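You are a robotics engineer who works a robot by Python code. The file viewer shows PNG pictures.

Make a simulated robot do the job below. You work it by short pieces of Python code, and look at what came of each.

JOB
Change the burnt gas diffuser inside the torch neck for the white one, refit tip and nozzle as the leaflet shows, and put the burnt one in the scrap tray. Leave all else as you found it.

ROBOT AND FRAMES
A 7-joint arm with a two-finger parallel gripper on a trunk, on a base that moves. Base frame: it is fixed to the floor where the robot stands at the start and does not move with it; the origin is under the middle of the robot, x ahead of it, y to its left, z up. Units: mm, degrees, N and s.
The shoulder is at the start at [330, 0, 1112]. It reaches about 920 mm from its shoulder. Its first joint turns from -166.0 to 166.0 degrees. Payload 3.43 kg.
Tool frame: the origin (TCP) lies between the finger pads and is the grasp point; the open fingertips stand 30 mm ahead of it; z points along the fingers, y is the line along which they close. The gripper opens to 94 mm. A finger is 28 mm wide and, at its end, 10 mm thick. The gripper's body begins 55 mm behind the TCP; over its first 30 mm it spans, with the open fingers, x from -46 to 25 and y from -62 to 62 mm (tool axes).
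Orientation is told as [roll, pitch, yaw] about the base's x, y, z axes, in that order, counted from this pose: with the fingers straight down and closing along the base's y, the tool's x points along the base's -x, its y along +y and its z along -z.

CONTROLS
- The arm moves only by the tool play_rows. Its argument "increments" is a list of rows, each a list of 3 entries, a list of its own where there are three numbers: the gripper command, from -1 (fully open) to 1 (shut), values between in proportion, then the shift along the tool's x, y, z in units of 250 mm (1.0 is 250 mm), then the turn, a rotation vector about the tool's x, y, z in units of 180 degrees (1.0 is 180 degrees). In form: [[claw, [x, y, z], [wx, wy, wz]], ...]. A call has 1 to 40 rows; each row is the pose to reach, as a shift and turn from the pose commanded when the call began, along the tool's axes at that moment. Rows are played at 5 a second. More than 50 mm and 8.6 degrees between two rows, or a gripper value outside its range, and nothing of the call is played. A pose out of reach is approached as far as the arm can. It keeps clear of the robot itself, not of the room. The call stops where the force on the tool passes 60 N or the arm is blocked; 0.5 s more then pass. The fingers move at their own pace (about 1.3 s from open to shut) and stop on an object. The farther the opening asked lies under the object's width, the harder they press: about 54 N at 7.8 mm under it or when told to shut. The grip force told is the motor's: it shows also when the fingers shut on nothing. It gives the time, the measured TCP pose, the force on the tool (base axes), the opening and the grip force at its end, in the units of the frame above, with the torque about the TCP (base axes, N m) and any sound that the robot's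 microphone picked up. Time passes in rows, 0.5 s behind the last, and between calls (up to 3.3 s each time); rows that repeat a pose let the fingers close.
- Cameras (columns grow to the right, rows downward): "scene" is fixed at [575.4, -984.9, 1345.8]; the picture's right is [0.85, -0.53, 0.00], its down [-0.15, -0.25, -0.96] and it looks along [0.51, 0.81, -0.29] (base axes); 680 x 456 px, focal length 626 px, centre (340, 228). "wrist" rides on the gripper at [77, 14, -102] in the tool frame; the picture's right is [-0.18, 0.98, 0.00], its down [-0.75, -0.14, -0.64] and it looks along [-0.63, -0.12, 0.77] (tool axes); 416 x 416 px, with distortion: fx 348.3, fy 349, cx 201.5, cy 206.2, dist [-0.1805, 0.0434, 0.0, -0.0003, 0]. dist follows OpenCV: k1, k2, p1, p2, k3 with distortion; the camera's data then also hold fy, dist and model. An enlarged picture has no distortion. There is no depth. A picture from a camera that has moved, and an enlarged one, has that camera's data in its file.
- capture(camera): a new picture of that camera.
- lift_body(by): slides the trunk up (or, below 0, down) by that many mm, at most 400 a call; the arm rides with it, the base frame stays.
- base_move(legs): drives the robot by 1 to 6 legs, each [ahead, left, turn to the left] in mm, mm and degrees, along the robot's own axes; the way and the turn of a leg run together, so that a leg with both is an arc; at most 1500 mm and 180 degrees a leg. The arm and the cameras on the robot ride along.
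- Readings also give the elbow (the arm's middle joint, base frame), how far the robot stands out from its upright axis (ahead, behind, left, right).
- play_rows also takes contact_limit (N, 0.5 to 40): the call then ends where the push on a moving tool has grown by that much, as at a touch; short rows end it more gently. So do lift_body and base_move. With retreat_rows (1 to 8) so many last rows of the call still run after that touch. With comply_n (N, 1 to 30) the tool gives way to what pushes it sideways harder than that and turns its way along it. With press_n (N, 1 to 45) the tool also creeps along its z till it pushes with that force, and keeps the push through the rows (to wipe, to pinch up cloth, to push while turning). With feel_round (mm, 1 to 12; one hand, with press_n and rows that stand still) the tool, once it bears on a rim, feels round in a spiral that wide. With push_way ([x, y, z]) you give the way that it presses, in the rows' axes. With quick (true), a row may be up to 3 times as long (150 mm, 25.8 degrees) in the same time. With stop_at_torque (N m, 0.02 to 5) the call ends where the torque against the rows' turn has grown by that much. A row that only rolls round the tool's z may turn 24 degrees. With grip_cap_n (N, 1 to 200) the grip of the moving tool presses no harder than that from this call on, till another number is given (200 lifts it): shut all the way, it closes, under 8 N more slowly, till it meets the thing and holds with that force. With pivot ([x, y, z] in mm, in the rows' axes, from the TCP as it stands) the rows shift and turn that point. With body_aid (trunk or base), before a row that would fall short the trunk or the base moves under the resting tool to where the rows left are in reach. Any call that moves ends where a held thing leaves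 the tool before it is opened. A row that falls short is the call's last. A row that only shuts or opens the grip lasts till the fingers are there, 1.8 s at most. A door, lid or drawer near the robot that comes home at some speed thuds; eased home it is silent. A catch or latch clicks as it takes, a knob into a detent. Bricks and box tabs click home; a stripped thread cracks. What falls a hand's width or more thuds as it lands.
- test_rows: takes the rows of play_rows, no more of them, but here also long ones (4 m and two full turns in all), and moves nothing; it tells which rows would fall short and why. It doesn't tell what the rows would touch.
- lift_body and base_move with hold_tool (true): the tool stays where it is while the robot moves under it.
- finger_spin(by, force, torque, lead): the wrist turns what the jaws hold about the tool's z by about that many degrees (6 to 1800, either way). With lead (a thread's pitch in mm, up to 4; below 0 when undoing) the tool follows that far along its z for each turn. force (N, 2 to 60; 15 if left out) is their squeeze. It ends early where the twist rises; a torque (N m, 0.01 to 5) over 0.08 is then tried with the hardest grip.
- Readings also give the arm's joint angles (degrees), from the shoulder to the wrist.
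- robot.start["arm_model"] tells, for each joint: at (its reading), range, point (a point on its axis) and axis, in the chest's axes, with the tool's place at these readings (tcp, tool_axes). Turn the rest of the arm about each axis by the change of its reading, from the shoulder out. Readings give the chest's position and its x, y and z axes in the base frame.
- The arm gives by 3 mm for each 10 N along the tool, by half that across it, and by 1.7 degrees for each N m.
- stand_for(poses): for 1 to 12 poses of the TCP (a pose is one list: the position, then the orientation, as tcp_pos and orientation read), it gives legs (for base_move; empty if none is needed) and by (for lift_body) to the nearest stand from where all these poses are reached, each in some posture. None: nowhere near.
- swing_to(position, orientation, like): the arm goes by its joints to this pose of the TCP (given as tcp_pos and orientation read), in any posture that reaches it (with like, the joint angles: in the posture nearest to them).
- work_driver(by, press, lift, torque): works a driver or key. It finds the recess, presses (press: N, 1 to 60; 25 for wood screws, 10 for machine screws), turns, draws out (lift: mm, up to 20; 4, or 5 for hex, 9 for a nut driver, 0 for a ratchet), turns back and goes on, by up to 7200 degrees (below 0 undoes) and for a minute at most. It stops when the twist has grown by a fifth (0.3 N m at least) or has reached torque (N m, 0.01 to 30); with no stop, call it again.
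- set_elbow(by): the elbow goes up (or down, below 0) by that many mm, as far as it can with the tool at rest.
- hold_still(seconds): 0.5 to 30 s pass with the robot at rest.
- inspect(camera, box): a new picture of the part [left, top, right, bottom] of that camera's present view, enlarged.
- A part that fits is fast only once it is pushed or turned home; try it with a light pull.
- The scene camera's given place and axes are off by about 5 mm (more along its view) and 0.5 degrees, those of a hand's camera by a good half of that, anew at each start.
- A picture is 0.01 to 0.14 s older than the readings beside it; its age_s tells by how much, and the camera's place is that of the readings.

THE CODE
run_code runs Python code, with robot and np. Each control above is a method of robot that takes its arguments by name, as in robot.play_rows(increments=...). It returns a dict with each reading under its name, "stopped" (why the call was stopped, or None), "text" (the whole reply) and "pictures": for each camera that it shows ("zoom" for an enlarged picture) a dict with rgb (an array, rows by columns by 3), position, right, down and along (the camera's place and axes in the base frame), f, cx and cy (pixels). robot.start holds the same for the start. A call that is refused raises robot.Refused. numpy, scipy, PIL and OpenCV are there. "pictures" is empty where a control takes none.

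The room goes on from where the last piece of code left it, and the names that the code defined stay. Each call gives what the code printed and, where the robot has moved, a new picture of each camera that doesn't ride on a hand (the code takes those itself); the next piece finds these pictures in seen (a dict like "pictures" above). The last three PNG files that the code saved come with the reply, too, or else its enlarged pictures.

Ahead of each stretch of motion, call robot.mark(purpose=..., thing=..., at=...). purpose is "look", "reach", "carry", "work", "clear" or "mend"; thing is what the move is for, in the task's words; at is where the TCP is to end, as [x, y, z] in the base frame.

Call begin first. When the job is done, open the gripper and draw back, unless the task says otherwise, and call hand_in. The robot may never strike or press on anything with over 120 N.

Request:
begin()

```text
The code runs in /workdir/runs/start0.
t: 0.0
tcp_pos: [586.0, 292.5, 1181.4]
orientation: [0.0, 0.1, -0.1]
wrist_force: [0.0, 0.1, -0.3]
moment: [-0.02, 0.01, 0.0]
width: 93.8
grasp_force: 0.0
joint angles: [-100.6, 106.5, 61.2, 96.8, -111.8, -115.2, -5.5]
elbow: [298.6, 351.4, 1235.4]
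trunk travel left (down, up): [-307.0, 303.0]
robot x, y, heading: [1.9, -0.3, -0.2]
stands out: [636.0, 450.0, 439.0, 290.0]
chest position: [329.6, 0.9, 1111.4]
chest axes: [[1.0, 0.0, -0.0001], [0.0, 1.0, -0.0001], [0.0001, 0.0001, 1.0]]
at 0 s; pictures: scene
```

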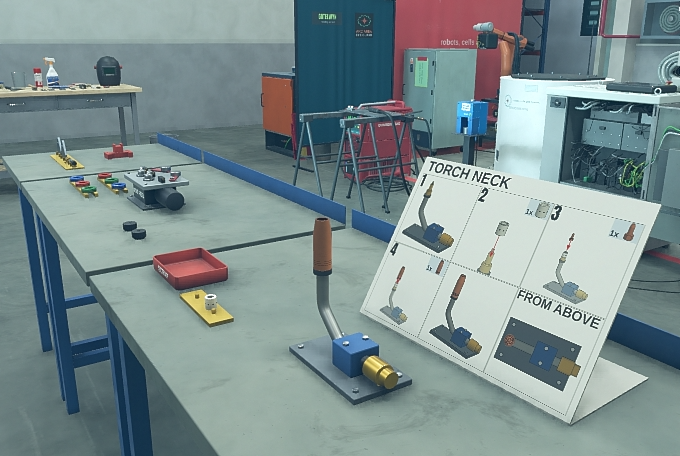

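```python
from PIL import Image
def sv(p,n): Image.fromarray(p['rgb']).save(n)
print(robot.start.keys())
print(robot.start['arm_model'])
r=robot.inspect(camera='scene',box=[355,150,665,430]); sv(r['pictures']['zoom'],'a.png'); print(r['text'])
r=robot.inspect(camera='scene',box=[270,205,430,410]); sv(r['pictures']['zoom'],'b.png')
r=robot.inspect(camera='scene',box=[140,235,250,335]); sv(r['pictures']['zoom'],'c.png')
print({k:v for k,v in r['pictures']['zoom'].items() if k!='rgb'})
print({k:v for k,v in robot.start['pictures']['scene'].items() if k!='rgb'})
```

```text
dict_keys(['stopped', 'text', 't', 'tcp_pos', 'orientation', 'wrist_force', 'moment', 'width', 'grasp_force', 'joint angles', 'elbow', 'trunk travel left (down, up)', 'robot x, y, heading', 'stands out', 'chest position', 'chest axes', 'pictures', 'arm_model'])
{'at': [-100.55, 106.48, 61.19, 96.79, -111.82, -115.17, -5.47], 'range': [[-164.0, 164.0], [-66.0, 124.0], [-147.0, 147.0], [2.0, 147.0], [-164.0, 164.0], [-115.0, 115.0], [-172.0, 172.0]], 'point': [[-0.1, -0.2, 100.3], [-0.1, -0.2, 0.3], [-19.7, 104.8, 31.8], [-32.0, 350.5, 122.9], [60.2, 376.8, 180.3], [255.6, 293.3, 275.5], [255.6, 293.3, 205.5]], 'axis': [[0.0001, 0.0001, -1.0], [0.9831, 0.1831, 0.0001], [-0.1756, 0.9427, 0.2838], [0.4284, 0.3327, -0.8401], [0.9009, -0.0857, 0.4255], [-0.0946, -0.9955, -0.0001], [0.0002, 0.0001, -1.0]], 'slides': [False, False, False, False, False, False, False], 'tcp': [255.7, 293.3, 70.5], 'tool_axes': [[-1.0, -0.0007, -0.0002], [-0.0007, 1.0, 0.0001], [0.0002, 0.0001, -1.0]]}
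1.63 times; it has an f, cx and cy of its own
{'position': array([ 575.4, -984.9, 1345.8]), 'right': array([ 0.8495, -0.5276,  0.    ]), 'down': array([-0.1525, -0.2455, -0.9573]), 'along': array([ 0.5051,  0.8132, -0.289 ]), 'f': 2856.5, 'cx': 1001.2, 'cy': -31.9, 'age_s': 0.078}
{'position': array([ 575.4, -984.9, 1345.8]), 'right': array([ 0.8495, -0.5276,  0.    ]), 'down': array([-0.1525, -0.2455, -0.9573]), 'along': array([ 0.5051,  0.8132, -0.289 ]), 'f': 626.4, 'cx': 340.0, 'cy': 228.0, 'age_s': 0.078}
at 0 s; pictures: a.png, b.png, c.png
```

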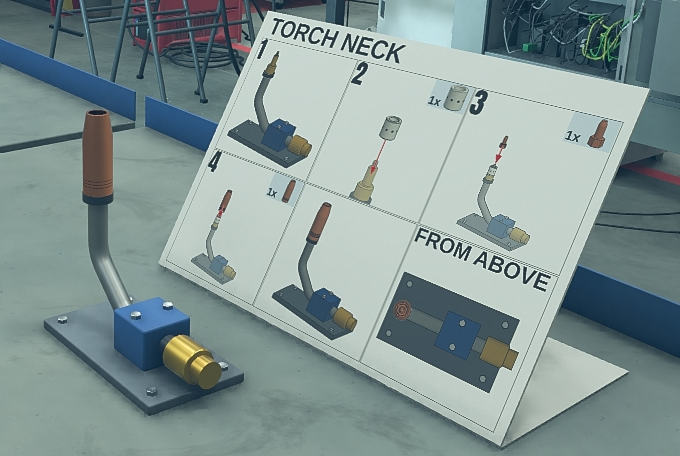

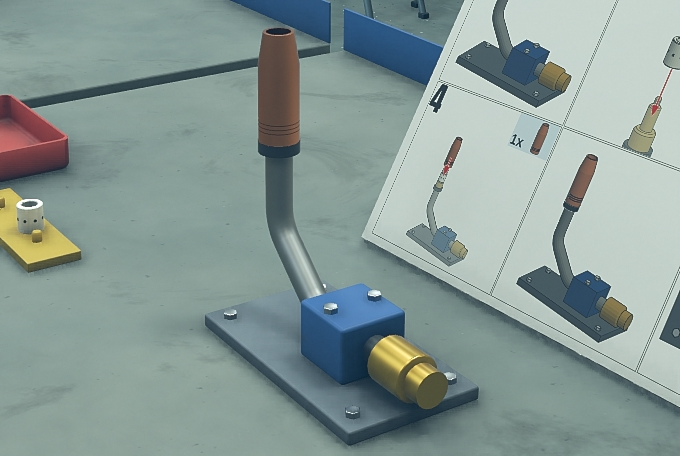

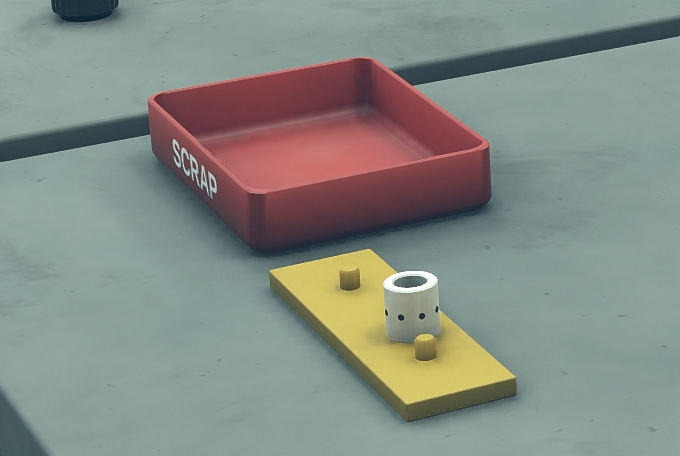

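```python
def zoom(cam,box,n=None):
    r=robot.inspect(camera=cam,box=box); p=r['pictures']['zoom']
    if n: sv(p,n)
    return p
ps=[zoom('scene',b) for b in ([400,170,490,260],[470,185,560,285],[540,195,645,310],[370,240,455,330])]
im=np.vstack([np.hstack([ps[0]['rgb'],ps[1]['rgb']]),np.hstack([ps[2]['rgb'],ps[3]['rgb']])])
Image.fromarray(im).save('a.png')
w0=robot.capture(camera='wrist')['pictures']['wrist']; sv(w0,'b.png')
print({k:v for k,v in w0.items() if k!='rgb'})
```

```text
{'position': array([ 508.3,  307.3, 1282.4]), 'right': array([1.828e-01, 9.831e-01, 2.000e-04]), 'down': array([ 0.7521, -0.14  ,  0.6439]), 'along': array([ 0.6331, -0.1176, -0.7651]), 'f': 348.3, 'cx': 201.5, 'cy': 206.2, 'fy': 349.0, 'dist': array([-0.1805,  0.0434,  0.    , -0.0003,  0.    ]), 'model': 'radial', 'age_s': 0.042}
at 0 s; pictures: a.png, b.png
```

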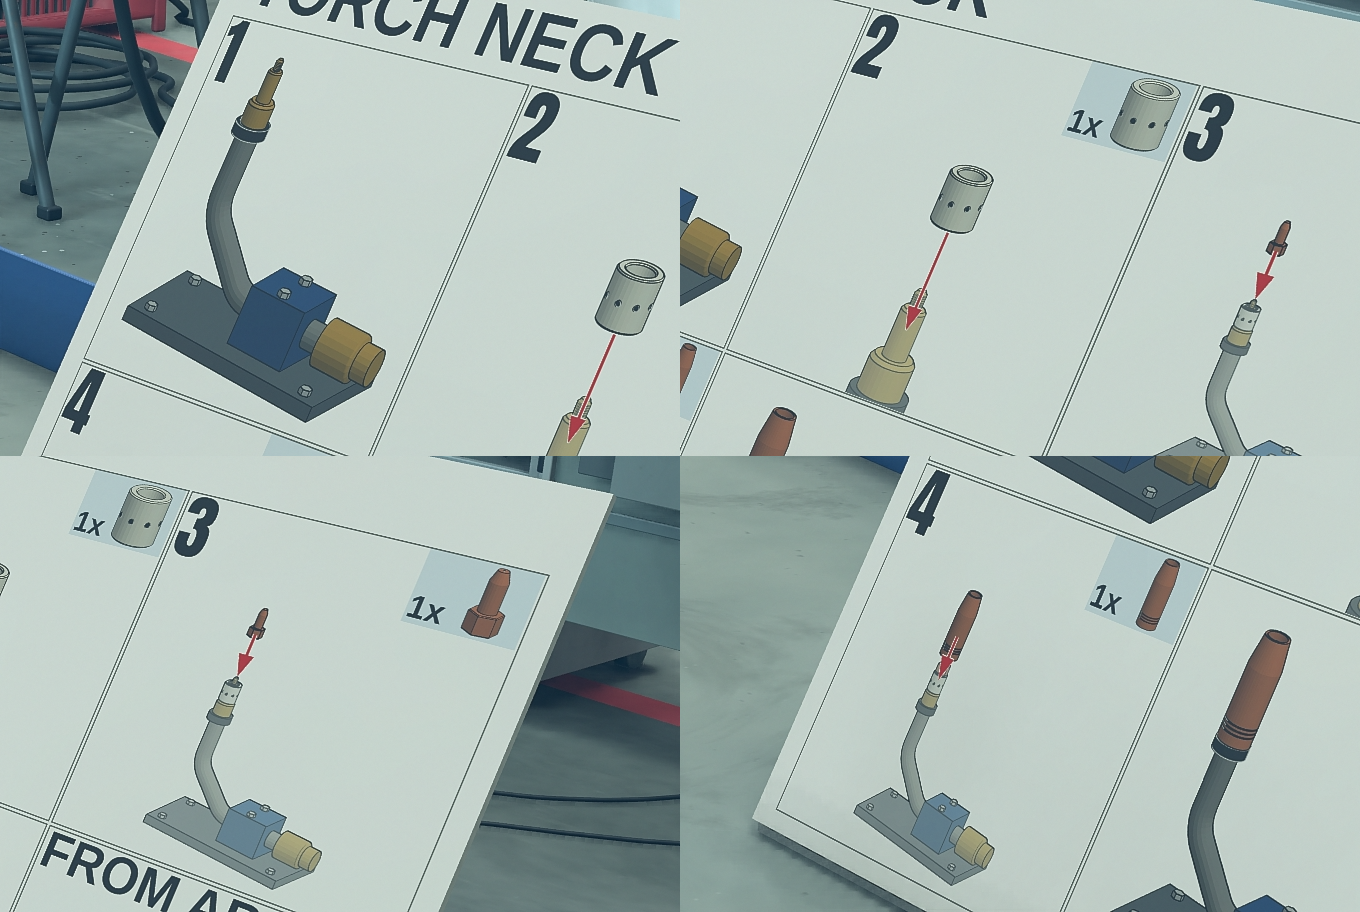

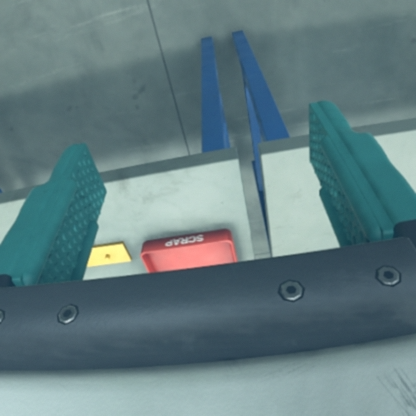

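```python
zs_plate=zoom('scene',[170,275,250,330],'a.png')
zw_plate=zoom('wrist',[80,190,250,290],'b.png')
zs_noz=zoom('scene',[285,210,365,290],'c.png')
for p in (zs_plate,zw_plate,zs_noz): print({k:v for k,v in p.items() if k!='rgb'}, p['rgb'].shape)
```

```text
{'position': array([ 575.4, -984.9, 1345.8]), 'right': array([ 0.8495, -0.5276,  0.    ]), 'down': array([-0.1525, -0.2455, -0.9573]), 'along': array([ 0.5051,  0.8132, -0.289 ]), 'f': 5193.6, 'cx': 1417.8, 'cy': -389.7, 'age_s': 0.078} (456, 680, 3)
{'position': array([ 508.3,  307.3, 1282.4]), 'right': array([1.828e-01, 9.831e-01, 2.000e-04]), 'down': array([ 0.7521, -0.14  ,  0.6439]), 'along': array([ 0.6331, -0.1176, -0.7651]), 'f': 829.2, 'cx': 298.9, 'cy': 124.7, 'age_s': 0.042} (416, 416, 3)
{'position': array([ 575.4, -984.9, 1345.8]), 'right': array([ 0.8495, -0.5276,  0.    ]), 'down': array([-0.1525, -0.2455, -0.9573]), 'along': array([ 0.5051,  0.8132, -0.289 ]), 'f': 3570.6, 'cx': 425.5, 'cy': 102.6, 'age_s': 0.078} (456, 680, 3)
at 0 s; pictures: a.png, b.png, c.png
```

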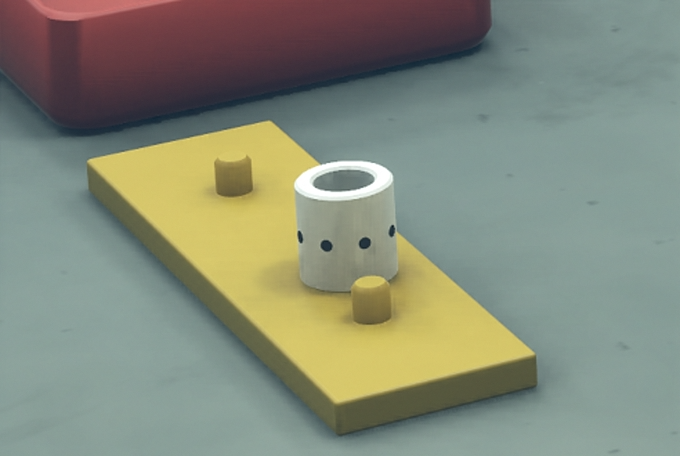

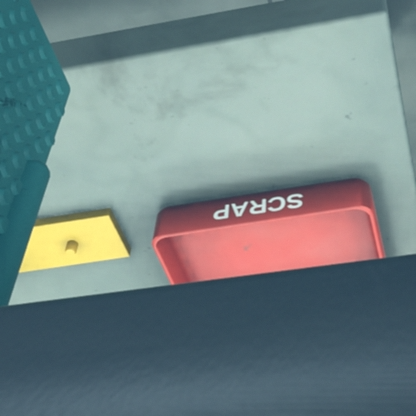

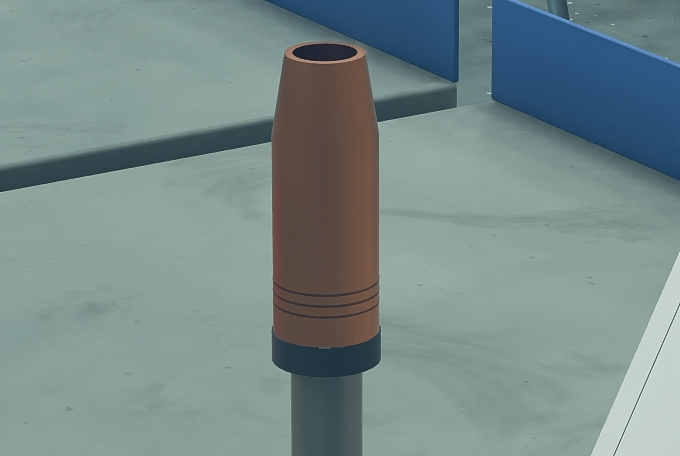

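```python
def ray(p,u,v):
    d=np.array(p['along'])+np.array(p['right'])*(u-p['cx'])/p['f']+np.array(p['down'])*(v-p['cy'])/p.get('fy',p['f'])
    return np.array(p['position'],float), d/np.linalg.norm(d)
def tri(*rs):
    A=np.zeros((3,3));b=np.zeros(3)
    for o,d in rs:
        M=np.eye(3)-np.outer(d,d);A+=M;b+=M@o
    x=np.linalg.solve(A,b)
    return x,[round(float(np.linalg.norm(np.cross(x-o,d))),2) for o,d in rs]
def atz(p,u,v,z):
    o,d=ray(p,u,v); return o+d*(z-o[2])/d[2]
def proj(p,X):
    q=np.array(X,float)-p['position']; z=q@p['along']
    return np.array([p['cx']+p['f']*(q@p['right'])/z,p['cy']+p.get('fy',p['f'])*(q@p['down'])/z])
np.set_printoptions(precision=2,suppress=True)
print('peg top',tri(ray(zs_plate,233,160),ray(zw_plate,71,247)))
print('corner near',tri(ray(zs_plate,88,160),ray(zw_plate,108,215)))
print('corner far',tri(ray(zs_plate,271,121),ray(zw_plate,128,256)))
zw2=zoom('wrist',[85,225,145,285],'a.png')
zs2=zoom('scene',[280,320,420,410],'b.png')
```

```text
peg top (array([916.35,  68.15, 891.3 ]), [2.21, 2.21])
corner near (array([894.42, 101.71, 885.17]), [1.1, 1.1])
corner far (array([937.78, 101.92, 885.2 ]), [1.04, 1.04])
at 0 s; pictures: a.png, b.png
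```

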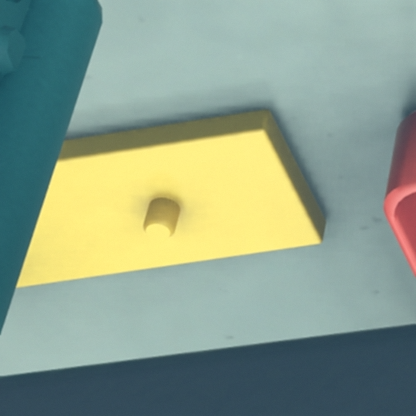

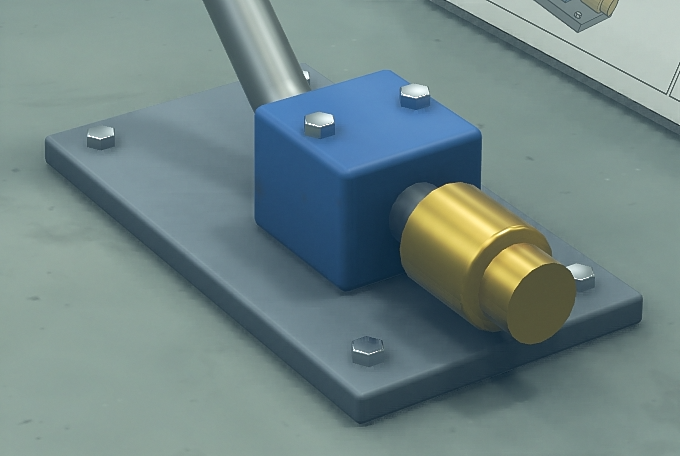

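```python
for n,(u,v) in dict(c1=(88,160),c2=(271,121),c3=(536,355),c4=(336,404),pegfar_base=(234,190),pegnear_base=(372,317),dif_base=(349,274)).items():
    print(n,atz(zs_plate,u,v,885))
def zat(p,u,v,xy):
    o,d=ray(p,u,v); t=((np.array(xy[:2])-o[:2])@d[:2])/(d[:2]@d[:2]); return o+d*t
c4=atz(zs_plate,336,404,885); print('table',zat(zs_plate,338,435,c4))
db=atz(zs_plate,349,274,885); print('dif top',zat(zs_plate,344,179,db), 'diam',99*np.dot(db-zs_plate['position'],zs_plate['along'])/zs_plate['f'])
pb=atz(zs_plate,372,317,885); print('peg top',zat(zs_plate,371,282,pb),'diam',39*np.dot(pb-zs_plate['position'],zs_plate['along'])/zs_plate['f'])
for z in (886,888):
  for n,(u,v) in dict(a=(45,138),b=(360,395),c=(643,295)).items(): print(n,atz(zs2,u,v,z))
print('bottom',atz(zs2,360,424,878.5))
sc=robot.start['pictures']['scene']
print(ray(zs_noz,325,52))
for x in (1000,1010,1020,1030):
    o,d=ray(zs_noz,325,52); print(o+d*(x-o[0])/d[0])
for n,(u,v) in dict(l1=(360,310),l2=(570,423),l3=(648,378),tabL=(90,277),tabN=(215,455)).items(): print(n,atz(sc,u,v,878.5))
```

```text
c1 [895.86 103.94 885.  ]
c2 [939.25 104.23 885.  ]
c3 [941.86 -47.03 885.  ]
c4 [898.11 -47.44 885.  ]
pegfar_base [918.16  69.81 885.  ]
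pegnear_base [919.73 -11.08 885.  ]
dif_base [923.57  12.58 885.  ]
table [898.1  -47.44 878.07]
dif top [923.79  12.5  907.11] diam 21.35275438648167
peg top [919.97 -11.17 893.03] diam 8.252673739737366
a [ 973.99 -193.04  886.  ]
b [ 978.14 -372.16  886.  ]
c [1076.91 -371.34  886.  ]
a [ 972.25 -196.48  888.  ]
b [ 976.39 -374.83  888.  ]
c [1074.73 -374.01  888.  ]
bottom [ 976.83 -374.27  878.5 ]
(array([ 575.4, -984.9, 1345.8]), array([ 0.48,  0.83, -0.28]))
[1000.   -254.44 1103.84]
[1010.   -237.24 1098.15]
[1020.   -220.04 1092.45]
[1030.   -202.83 1086.75]
l1 [1153.17 -122.95  878.5 ]
l2 [1188.01 -552.59  878.5 ]
l3 [1374.57 -538.56  878.5 ]
tabL [773.33 305.16 878.5 ]
tabN [ 781.39 -375.33  878.5 ]
at 0 s; pictures: none, as the robot has not moved
```

```python
for n,(u,v) in dict(t1=(181,290),t2=(228,280),t3=(155,271)).items(): print(n,atz(sc,u,v,878.5))
poses=[[1025,-211,1190,0,0,0],[1025,-211,1050,0,0,0],[923,12,920,0,0,0],[945,200,930,0,0,0],[930,-130,920,0,0,0],[1025,-211,1080,0,0,90],[1025,-211,1080,0,0,-90]]
print(robot.stand_for(poses=poses)['text'])
from scipy.spatial.transform import Rotation as Rot
from scipy.optimize import least_squares
am=robot.start['arm_model']
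def fk(q):
    R=np.eye(3);t=np.zeros(3);pts=[]
    for i in range(7):
        a=np.array(am['axis'][i]);p=np.array(am['point'][i])
        pts.append(R@p+t)
        Ri=Rot.from_rotvec(a/np.linalg.norm(a)*np.radians(q[i]-am['at'][i])).as_matrix()
        t=R@(p-Ri@p)+t;R=R@Ri
    return R@np.array(am['tcp'])+t,R@np.array(am['tool_axes']).T,pts
R0=np.diag([-1.,1,-1])
def Rof(o): return Rot.from_euler('xyz',o,degrees=True).as_matrix()@R0
lo=np.array(am['range'])[:,0];hi=np.array(am['range'])[:,1]
def ik(P,o,chest,q0):
    def f(q):
        p,R,_=fk(q)
        return np.r_[p+chest-P,200*Rot.from_matrix(R@Rof(o).T).as_rotvec(),0.02*(q-q0)]
    s=least_squares(f,np.clip(q0,lo+.1,hi-.1),bounds=(lo,hi));return s.x,np.linalg.norm(s.fun[:6]),fk(s.x)[2][3]+chest
for chest in ([530,0,1212],[530,-100,1262],[530,-150,1212]):
    print(chest);q=np.array(am['at'])
    for P in poses[:5]:
        q,e,el=ik(np.array(P[:3]),P[3:],np.array(chest),q);print(P[:3],q.round(0),round(e,1),el.round(0))
```

```text
t1 [909.51 138.83 878.5 ]
t2 [1007.29  140.21  878.5 ]
t3 [896.5  269.48 878.5 ]
legs: [[225.0, -75.0, 0.0]]
by: 0.0
[530, 0, 1212]
[1025, -211, 1190] [ -18.  106.   82.   74. -103. -102.  -58.] 0.0 [ 880.   75. 1318.]
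[1025, -211, 1050] [-20.  95.  89.  81. -94. -92. -61.] 0.0 [ 890.   90. 1243.]
[923, 12, 920] [-57.  88. 102. 112. -83. -79. -55.] 0.0 [ 760.  292. 1190.]
[945, 200, 930] [-76.  89. 101.  98. -88. -79. -23.] 0.0 [ 658.  350. 1200.]
[930, -130, 920] [-36.  85.  99. 106. -82. -83. -71.] 0.0 [ 850.  187. 1171.]
[530, -100, 1262]
[1025, -211, 1190] [ -33.  100.   81.   85. -100.  -99.  -54.] 0.0 [ 856.   66. 1335.]
[1025, -211, 1050] [-34.  89.  91.  89. -89. -89. -55.] 0.0 [ 859.   74. 1258.]
[923, 12, 920] [-70.  84. 107. 106. -79. -76. -39.] 0.0 [ 692.  232. 1212.]
[945, 200, 930] [-80.  85. 104.  84. -86. -76.  -5.] 0.0 [ 631.  256. 1218.]
[930, -130, 920] [-52.  78. 102. 108. -75. -83. -58.] 0.0 [ 782.  161. 1177.]
[530, -150, 1212]
[1025, -211, 1190] [ -39.  106.   80.   83. -105. -102.  -48.] 0.0 [ 830.   44. 1319.]
[1025, -211, 1050] [-40.  95.  88.  91. -95. -92. -50.] 0.0 [ 837.   60. 1243.]
[923, 12, 920] [-75.  87. 101. 105. -84. -80. -30.] 0.0 [ 658.  199. 1188.]
[945, 200, 930] [-82.  87.  99.  79. -89. -81.   3.] 0.0 [ 620.  211. 1189.]
[930, -130, 920] [-59.  83.  99. 110. -81. -84. -52.] 0.0 [ 752.  145. 1163.]
at 0 s; pictures: scene
```

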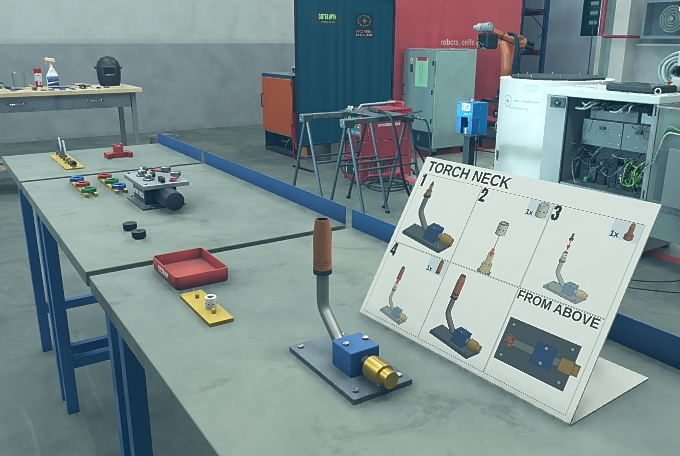

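```python
robot.mark(purpose='reach',thing='nozzle',at=[801,217,1271])
r=robot.lift_body(by=90); print(r['text'])
r=robot.base_move(legs=[[215,-75,0]]); print(r['text'])
last=r
w1=robot.capture(camera='wrist')['pictures']['wrist']; sv(w1,'a.png')
```

```text
t: 1.6
tcp_pos: [587.4, 294.2, 1271.6]
orientation: [0.0, 0.1, -0.1]
wrist_force: [-0.3, 0.0, 0.1]
moment: [0.02, 0.03, 0.0]
width: 93.8
grasp_force: 0.0
joint angles: [-100.6, 106.5, 61.3, 96.7, -111.8, -115.1, -5.4]
elbow: [297.3, 350.8, 1324.8]
trunk travel left (down, up): [-397.0, 213.0]
robot x, y, heading: [1.9, -0.3, -0.2]
stands out: [636.0, 450.0, 439.0, 290.0]
chest position: [330.9, 0.7, 1201.0]
chest axes: [[1.0, 0.0, -0.0001], [0.0, 1.0, -0.0001], [0.0001, 0.0001, 1.0]]
t: 3.9
tcp_pos: [802.6, 218.9, 1271.1]
orientation: [0.1, 0.0, 0.1]
wrist_force: [-0.7, 1.0, -0.4]
moment: [-0.02, -0.05, 0.01]
width: 93.8
grasp_force: 0.1
joint angles: [-100.5, 106.6, 61.3, 96.7, -111.9, -115.1, -5.4]
elbow: [511.4, 275.2, 1324.5]
trunk travel left (down, up): [-397.0, 213.0]
robot x, y, heading: [216.9, -75.1, 0.1]
stands out: [636.0, 450.0, 439.0, 335.0]
chest position: [548.2, -75.7, 1201.7]
chest axes: [[1.0, 0.0018, 0.0], [-0.0018, 1.0, -0.0002], [0.0, 0.0002, 1.0]]
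at 4 s; pictures: scene, a.png
```

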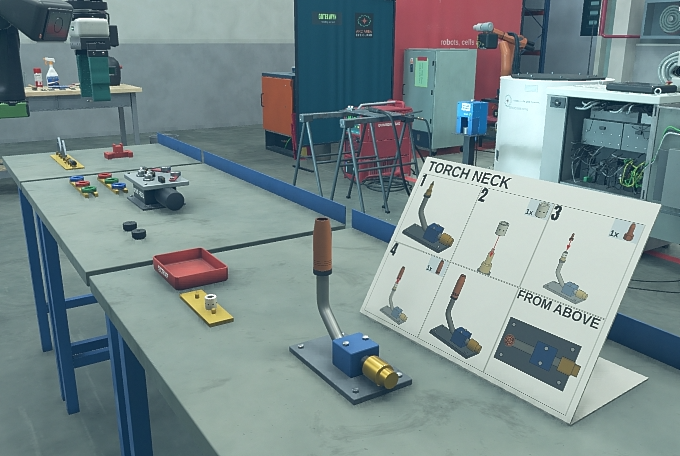

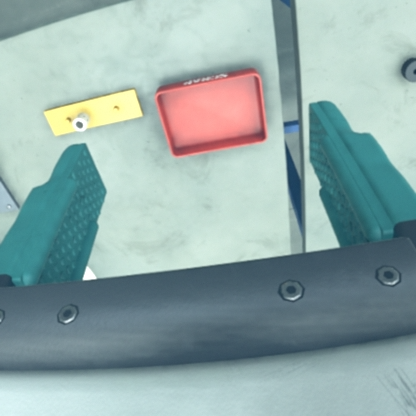

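```python
zw3=zoom('wrist',[40,60,150,170],'a.png')
zw4=zoom('wrist',[145,45,280,180],'b.png')
zg=zoom('scene',[40,5,160,115],'c.png')
print(proj(zg,last['tcp_pos']),proj(zg,np.array(last['tcp_pos'])+[0,-52,-30]),proj(zg,np.array(last['tcp_pos'])+[0,52,-30]))
```

```text
[305.48 322.11] [339.35 402.99] [289.37 383.95]
at 4 s; pictures: a.png, b.png, c.png
```

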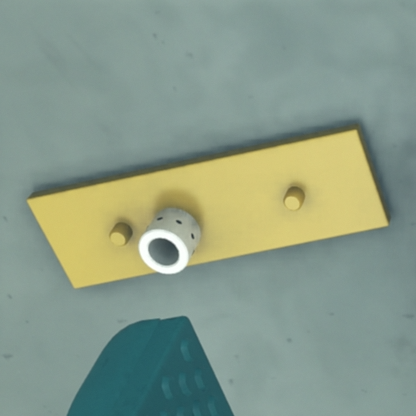

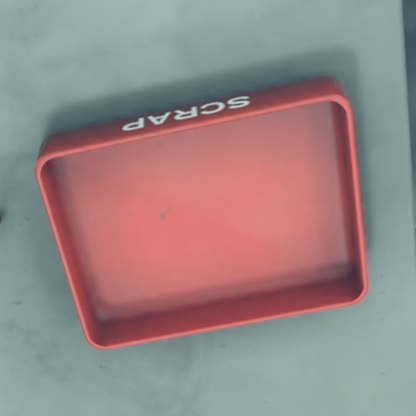

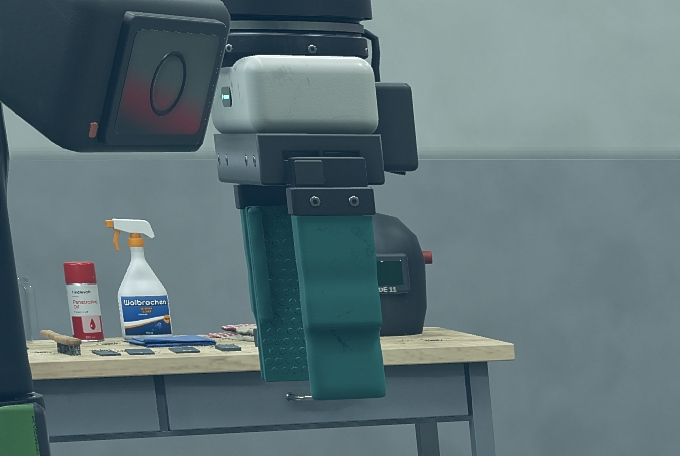

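```python
print('dif',tri(ray(zs_plate,344,179),ray(zw3,163.5,251.5)))
print('pegN',tri(ray(zs_plate,371,282),ray(zw3,117.5,238.5)))
print('pegF',tri(ray(zs_plate,233,159),ray(zw3,292,203)))
for uv in ((37,158),(348,95),(366,300),(90,350)): print(atz(zw4,*uv,904))
cmdP=np.array(last['tcp_pos'],float); cmdR=Rof(last['orientation']); cmdG=-1.0
def claw(w): return float(np.clip(1-2*w/94,-1,1))
def brief(r):
    print({k:(np.round(r[k],2).tolist() if r[k] is not None and not isinstance(r[k],str) else r[k]) for k in ('stopped','t','tcp_pos','orientation','wrist_force','moment','width','grasp_force','joint angles') if k in r})
def mkrows(Ps,Rs,Gs):
    return [[float(g),(cmdR.T@(P-cmdP)/250).tolist(),(Rot.from_matrix(cmdR.T@R).as_rotvec()/np.pi).tolist()] for P,R,g in zip(Ps,Rs,Gs)]
def path(wps,ori=None,g=None,step=42,blend=30,gspan=(0,0.8),rspan=(0,1),nmin=2):
    W=[cmdP]+[np.array(w,float) for w in wps]
    pts=[W[0]]
    for i in range(1,len(W)-1):
        a,b,c=W[i-1],W[i],W[i+1]
        la,lc=np.linalg.norm(a-b),np.linalg.norm(c-b)
        p0=b+(a-b)/la*min(blend,la*.45);p2=b+(c-b)/lc*min(blend,lc*.45)
        for t in np.linspace(0,1,12): pts.append((1-t)**2*p0+2*t*(1-t)*b+t*t*p2)
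    pts.append(W[-1]);pts=np.array(pts)
    s=np.r_[0,np.cumsum(np.linalg.norm(np.diff(pts,axis=0),axis=1))];L=s[-1]
    R1=cmdR if ori is None else Rof(ori)
    rv=Rot.from_matrix(cmdR.T@R1).as_rotvec()
    n=int(max(nmin,np.ceil(L*1.5/step),np.ceil(np.degrees(np.linalg.norm(rv))*1.5/8/(rspan[1]-rspan[0]))))
    t=np.arange(1,n+1)/n;u=3*t**2-2*t**3
    Ps=[np.array([np.interp(x*L,s,pts[:,k]) for k in range(3)]) for x in u]
    Rs=[cmdR@Rot.from_rotvec(rv*np.clip((x-rspan[0])/(rspan[1]-rspan[0]),0,1)).as_matrix() for x in u]
    g1=cmdG if g is None else g
    Gs=[cmdG+(g1-cmdG)*np.clip((x-gspan[0])/(gspan[1]-gspan[0]),0,1) for x in u]
    return Ps,Rs,Gs
def play(Ps,Rs,Gs,full=False,**kw):
    global cmdP,cmdR,cmdG,last
    r=robot.play_rows(increments=mkrows(Ps,Rs,Gs),**kw);last=r
    if r['stopped'] or 'press_n' in kw or 'comply_n' in kw:
        cmdP=np.array(r['tcp_pos'],float);cmdR=Rof(r['orientation'])
    else: cmdP=Ps[-1].copy();cmdR=Rs[-1].copy()
    cmdG=Gs[-1]
    if full or r['stopped']: print(r['text'])
    else:
        brief(r)
        for l in r['text'].split('\n'):
            if l.split(':')[0] not in robot.start: print(l)
    return r
def go(wps,ori=None,g=None,step=42,blend=30,gspan=(0,.8),rspan=(0,1),nmin=2,**kw):
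    return play(*path(wps,ori,g,step,blend,gspan,rspan,nmin),**kw)
pp=path([[1020,-200,1175],[1024,-211,1140]],ori=[0,0,0],g=claw(52))
print(robot.test_rows(increments=mkrows(*pp))['text'])
robot.mark(purpose='reach',thing='nozzle',at=[1024,-211,1140])
r=play(*pp)
w2=robot.capture(camera='wrist')['pictures']['wrist']; sv(w2,'a.png')
zw5=zoom('wrist',[120,50,280,210],'b.png')
zs5=zoom('scene',[265,150,385,290],'c.png')
```

```text
dif (array([921.57,   9.37, 908.03]), [1.21, 1.21])
pegN (array([917.78, -14.47, 894.17]), [1.09, 1.09])
pegF (array([916.15,  66.  , 893.69]), [1.1, 1.1])
[898.15 134.06 904.  ]
[895.38 281.28 904.  ]
[1002.63  282.88  904.  ]
[1006.29  133.94  904.  ]
would fall short: row 5, 6, 7, 8, 9, 10, 11, 12, 13, 14, 15, 16, 17, 18, 19 (row 5: the arm would meet the robot's body; short by 20.0 mm and 0.0 degrees; another posture of the arm reaches the last pose; with body_aid the robot looks for a place from which the rows are in reach)
{'stopped': None, 't': 5.2, 'tcp_pos': [833.9, 158.1, 1259.5], 'orientation': [0.2, 0.3, 0.3], 'wrist_force': [0.3, 0.0, -0.6], 'moment': [0.01, -0.01, -0.03], 'width': 85.0, 'grasp_force': 0.1, 'joint angles': [-98.6, 115.4, 69.0, 102.7, -119.9, -103.1, -12.5]}
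out of reach, approached as far as the arm can: row 5 (row 5: the arm would meet the robot's body; short by 20.0 mm and 0.0 degrees)
joints allow a turn about the tool's z of: [0.0, -10.0]
at 5 s; pictures: scene, a.png, b.png, c.png
```

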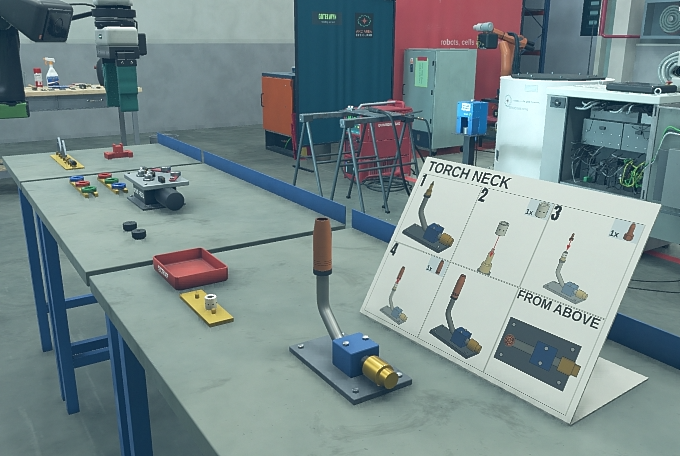

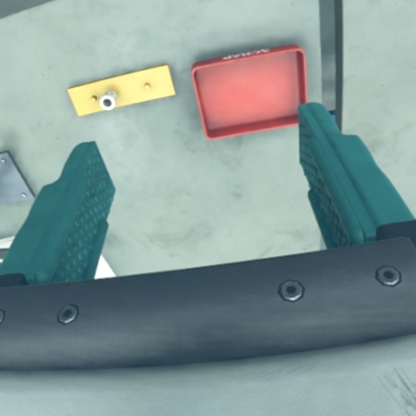

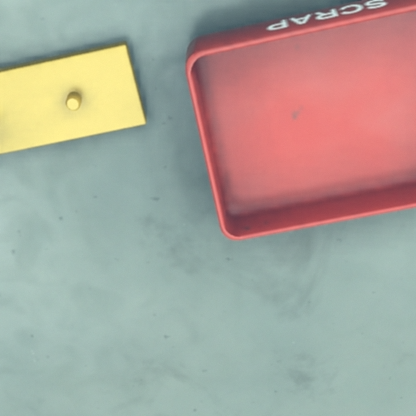

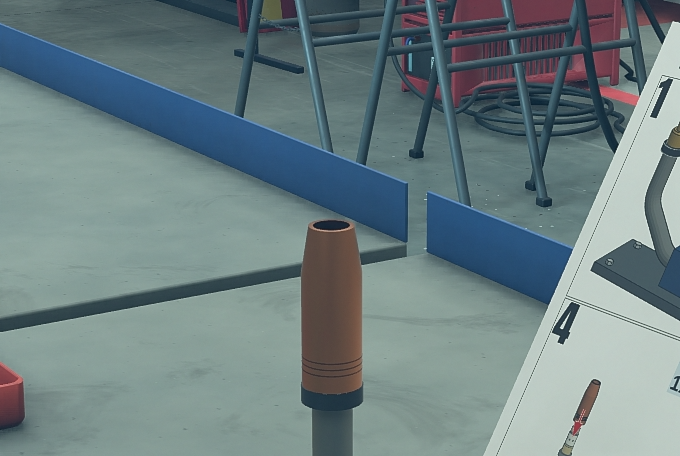

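```python
cmdP=np.array(last['tcp_pos'],float); cmdR=Rof(last['orientation']); cmdG=claw(85)
print(last['text'])
def tst(*a,**k):
    t=robot.test_rows(increments=mkrows(*path(*a,**k))); return t
for yaw in (0,-30,-60,30,60):
    for wps in ([[1020,-200,1175],[1024,-211,1140]],[[950,120,1180],[1020,-190,1160],[1024,-211,1140]],[[880,150,1160],[1020,-190,1150],[1024,-211,1140]]):
        t=tst(wps,ori=[0,0,yaw]);print(yaw,wps[0],t['text'])
print(t.keys())
```

```text
t: 5.2
tcp_pos: [833.9, 158.1, 1259.5]
orientation: [0.2, 0.3, 0.3]
wrist_force: [0.3, 0.0, -0.6]
moment: [0.01, -0.01, -0.03]
width: 85.0
grasp_force: 0.1
joint angles: [-98.6, 115.4, 69.0, 102.7, -119.9, -103.1, -12.5]
elbow: [531.1, 257.8, 1370.6]
out of reach, approached as far as the arm can: row 5 (row 5: the arm would meet the robot's body; short by 20.0 mm and 0.0 degrees)
joints allow a turn about the tool's z of: [0.0, -10.0]
trunk travel left (down, up): [-397.0, 213.0]
robot x, y, heading: [216.7, -75.0, 0.1]
stands out: [674.0, 450.0, 406.0, 335.0]
chest position: [548.3, -73.8, 1200.2]
chest axes: [[1.0, 0.0019, -0.0001], [-0.0019, 1.0, -0.0002], [0.0001, 0.0002, 1.0]]
0 [1020, -200, 1175] would fall short: row 2, 3, 4, 5, 6, 7, 8, 9, 10, 11, 12, 13, 14, 15, 16 (row 2: the arm would meet the robot's body; short by 6.0 mm and 0.0 degrees; another posture of the arm reaches the last pose; with body_aid the robot looks for a place from which the rows are in reach)
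0 [950, 120, 1180] would fall short: row 2, 3, 4, 5, 6, 7, 8, 9, 10, 11, 12, 13, 14, 15, 16, 17, 18 (row 2: the arm would meet the robot's body; short by 12.0 mm and 0.0 degrees; another posture of the arm reaches the last pose; with body_aid the robot looks for a place from which the rows are in reach)
0 [880, 150, 1160] would fall short: row 3, 4, 5, 6, 7, 8, 9, 10, 11, 12, 13, 14, 15, 16, 17, 18 (row 3: the arm would meet the robot's body; short by 10.0 mm and 0.0 degrees; another posture of the arm reaches the last pose; with body_aid the robot looks for a place from which the rows are in reach)
-30 [1020, -200, 1175] would fall short: row 2, 3, 4, 5, 6, 7, 8, 9, 10, 11, 12, 13, 14, 15, 16 (row 2: the arm would meet the robot's body; short by 7.0 mm and 0.0 degrees; another posture of the arm reaches the last pose; with body_aid the robot looks for a place from which the rows are in reach)
-30 [950, 120, 1180] would fall short: row 2, 3, 4, 5, 6, 7, 8, 9, 10, 11, 12, 13, 14, 15, 16, 17, 18 (row 2: the arm would meet the robot's body; short by 12.0 mm and 1.0 degrees; another posture of the arm reaches the last pose; with body_aid the robot looks for a place from which the rows are in reach)
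-30 [880, 150, 1160] would fall short: row 3, 4, 5, 6, 7, 8, 9, 10, 11, 12, 13, 14, 15, 16, 17, 18 (row 3: the arm would meet the robot's body; short by 18.0 mm and 1.0 degrees; another posture of the arm reaches the last pose; with body_aid the robot looks for a place from which the rows are in reach)
-60 [1020, -200, 1175] would fall short: row 2, 3, 4, 5, 6, 7, 8, 9, 10, 11, 12, 13, 14, 15, 16 (row 2: the arm would meet the robot's body; short by 7.0 mm and 1.0 degrees; another posture of the arm reaches the last pose; with body_aid the robot looks for a place from which the rows are in reach)
-60 [950, 120, 1180] would fall short: row 2, 3, 4, 5, 6, 7, 8, 9, 10, 11, 12, 13, 14, 15, 16, 17, 18 (row 2: the arm would meet the robot's body; short by 12.0 mm and 2.0 degrees; another posture of the arm reaches the last pose; with body_aid the robot looks for a place from which the rows are in reach)
-60 [880, 150, 1160] would fall short: row 3, 4, 5, 6, 7, 8, 9, 10, 11, 12, 13, 14, 15, 16, 17, 18 (row 3: the arm would meet the robot's body; short by 19.0 mm and 2.0 degrees; another posture of the arm reaches the last pose; with body_aid the robot looks for a place from which the rows are in reach)
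30 [1020, -200, 1175] would fall short: row 2, 3, 4, 5, 6, 7, 8, 9, 10, 11, 12, 13, 14, 15, 16 (row 2: the arm would meet the robot's body; short by 6.0 mm and 0.0 degrees; another posture of the arm reaches the last pose; with body_aid the robot looks for a place from which the rows are in reach)
30 [950, 120, 1180] would fall short: row 2, 3, 4, 5, 6, 7, 8, 9, 10, 11, 12, 13, 14, 15, 16, 17, 18 (row 2: the arm would meet the robot's body; short by 12.0 mm and 1.0 degrees; another posture of the arm reaches the last pose; with body_aid the robot looks for a place from which the rows are in reach)
30 [880, 150, 1160] would fall short: row 3, 4, 5, 6, 7, 8, 9, 10, 11, 12, 13, 14, 15, 16, 17, 18 (row 3: the arm would meet the robot's body; short by 9.0 mm and 1.0 degrees; another posture of the arm reaches the last pose; with body_aid the robot looks for a place from which the rows are in reach)
60 [1020, -200, 1175] would fall short: row 2, 3, 4, 5, 6, 7, 8, 9, 10, 11, 12, 13, 14, 15, 16 (row 2: the arm would meet the robot's body; short by 5.0 mm and 1.0 degrees; another posture of the arm reaches the last pose; with body_aid the robot looks for a place from which the rows are in reach)
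60 [950, 120, 1180] would fall short: row 2, 3, 4, 5, 6, 7, 8, 9, 10, 11, 12, 13, 14, 15, 16, 17, 18 (row 2: the arm would meet the robot's body; short by 12.0 mm and 2.0 degrees; another posture of the arm reaches the last pose; with body_aid the robot looks for a place from which the rows are in reach)
60 [880, 150, 1160] would fall short: row 3, 4, 5, 6, 7, 8, 9, 10, 11, 12, 13, 14, 15, 16, 17, 18 (row 3: the arm would meet the robot's body; short by 6.0 mm and 1.0 degrees; another posture of the arm reaches the last pose; with body_aid the robot looks for a place from which the rows are in reach)
dict_keys(['stopped', 'text', 'would fall short', 'pictures'])
at 5 s; pictures: scene
```

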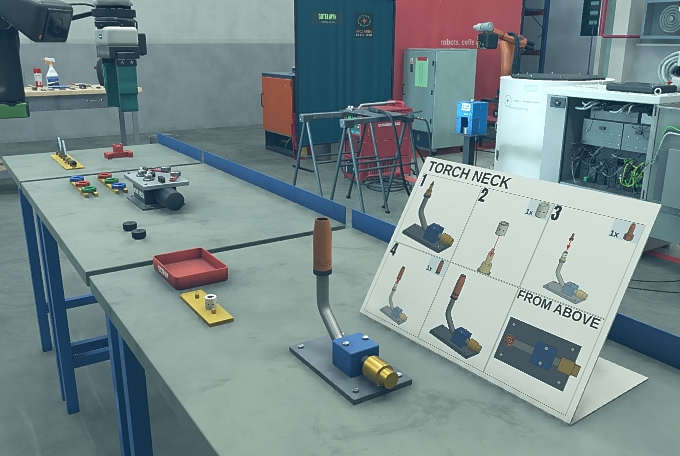

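```python
chest=np.array(last['chest position']);q0=np.array(last['joint angles'])
q1,e,el=ik(np.array([1024,-211,1165]),[0,0,0],chest,np.array([-33,98,84,87,-98,-104,-54.]));print(q1,e,el)
for t in np.linspace(0,1,11): print(fk(q0+(q1-q0)*t)[0]+chest)
```

```text
[ -29.93  102.4    77.6    85.3  -101.67 -103.1   -58.07] 0.0007064893430991746 [ 879.01   74.14 1288.04]
[ 835.22  158.89 1257.85]
[ 867.51  138.4  1251.92]
[ 898.31  113.61 1245.26]
[ 927.01   84.61 1237.84]
[ 953.05   51.57 1229.66]
[ 975.86   14.77 1220.72]
[ 994.89  -25.46 1211.03]
[1009.64  -68.69 1200.6 ]
[1019.65 -114.42 1189.43]
[1024.54 -162.06 1177.56]
[1024. -211. 1165.]
at 5 s; pictures: none, as the robot has not moved
```

```python
robot.mark(purpose='reach',thing='nozzle',at=[1024,-211,1165])
r=robot.swing_to(position=[1024,-211,1165],orientation=[0,0,0],like=q1.tolist());last=r;print(r['text'])
cmdP=np.array([1024,-211,1165.]);cmdR=Rof([0,0,0])
w2=robot.capture(camera='wrist')['pictures']['wrist']; sv(w2,'a.png')
zw5=zoom('wrist',[120,20,280,180],'b.png')
zs5=zoom('scene',[265,150,385,290],'c.png')
```

```text
t: 9.9
tcp_pos: [1023.8, -210.3, 1165.0]
orientation: [0.0, 0.1, 0.3]
wrist_force: [0.0, 0.5, 0.9]
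moment: [-0.04, 0.03, 0.0]
width: 85.0
grasp_force: 0.0
joint angles: [-30.1, 102.6, 78.2, 85.2, -102.0, -102.6, -57.8]
elbow: [876.2, 72.6, 1289.6]
trunk travel left (down, up): [-397.0, 213.0]
robot x, y, heading: [216.7, -75.0, 0.1]
stands out: [913.0, 450.0, 332.0, 335.0]
chest position: [546.5, -76.0, 1200.7]
chest axes: [[1.0, 0.0017, -0.0003], [-0.0017, 1.0, 0.0], [0.0003, 0.0, 1.0]]
at 10 s; pictures: scene, a.png, b.png, c.png
```

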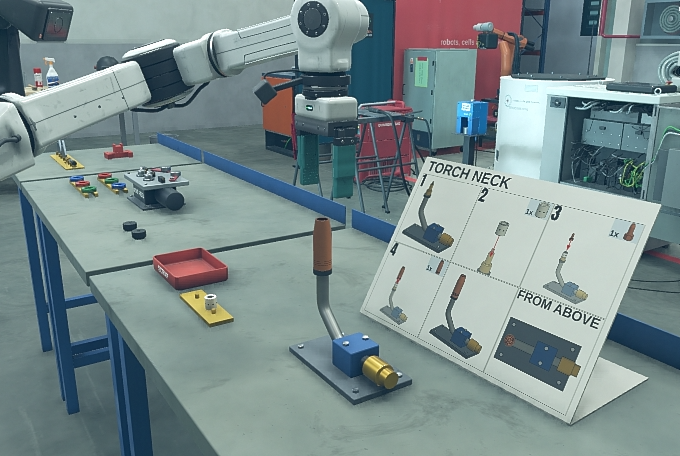

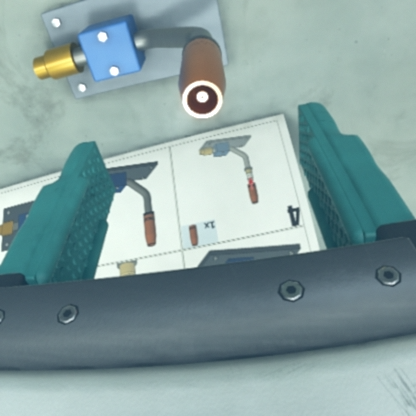

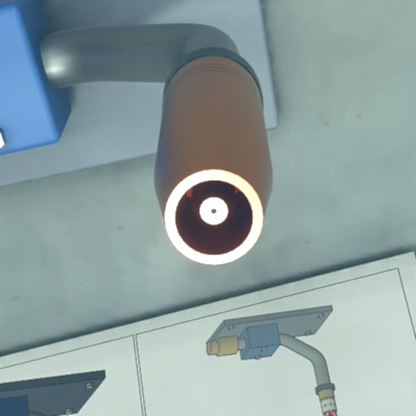

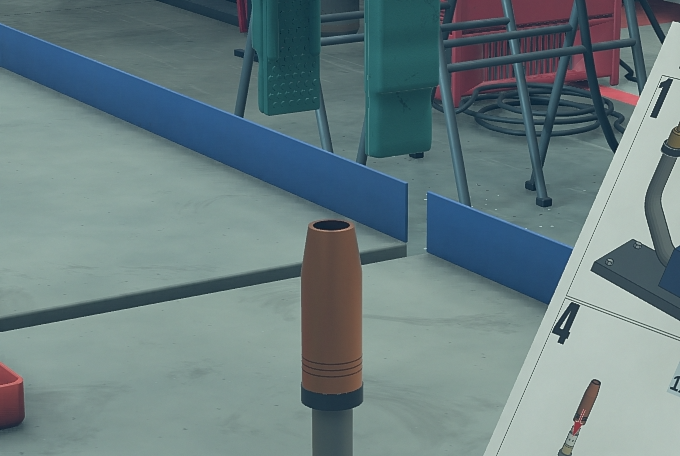

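```python
import cv2
print('noz top',tri(ray(zs_noz,325,52),ray(zw5,213.5,217)))
def fingerpts(r):
    P=np.array(r['tcp_pos']);R=Rof(r['orientation']);w=r['width']/2
    return [P+R@np.array([x,s*y,30]) for s in (-1,1) for y in (w,w+10) for x in (-14,14)]
def overlay(p,pts,n,k=2):
    im=cv2.resize(p['rgb'],None,fx=k,fy=k,interpolation=cv2.INTER_CUBIC)
    for X in pts:
        u,v=proj(p,X)*k
        cv2.drawMarker(im,(int(round(u)),int(round(v))),(255,0,0),cv2.MARKER_CROSS,9,1)
    Image.fromarray(im).save(n)
zs6=zoom('scene',[285,150,365,204]); overlay(zs6,fingerpts(last),'a.png')
print([ (proj(zs6,X)*2).round(0).tolist() for X in fingerpts(last)])
zw6=zoom('wrist',[60,50,350,340]); overlay(zw6,fingerpts(last),'b.png',3)
print([ (proj(zw6,X)*3).round(0).tolist() for X in fingerpts(last)])
hover1=last
```

```text
noz top (array([1021.79, -211.63, 1088.93]), [2.9, 2.9])
[[1013.0, 741.0], [727.0, 783.0], [1077.0, 765.0], [790.0, 808.0], [508.0, 553.0], [236.0, 589.0], [453.0, 533.0], [183.0, 568.0]]
[[287.0, 615.0], [199.0, 407.0], [207.0, 627.0], [110.0, 423.0], [1022.0, 501.0], [1022.0, 263.0], [1114.0, 487.0], [1127.0, 245.0]]
at 10 s; pictures: a.png, b.png
```

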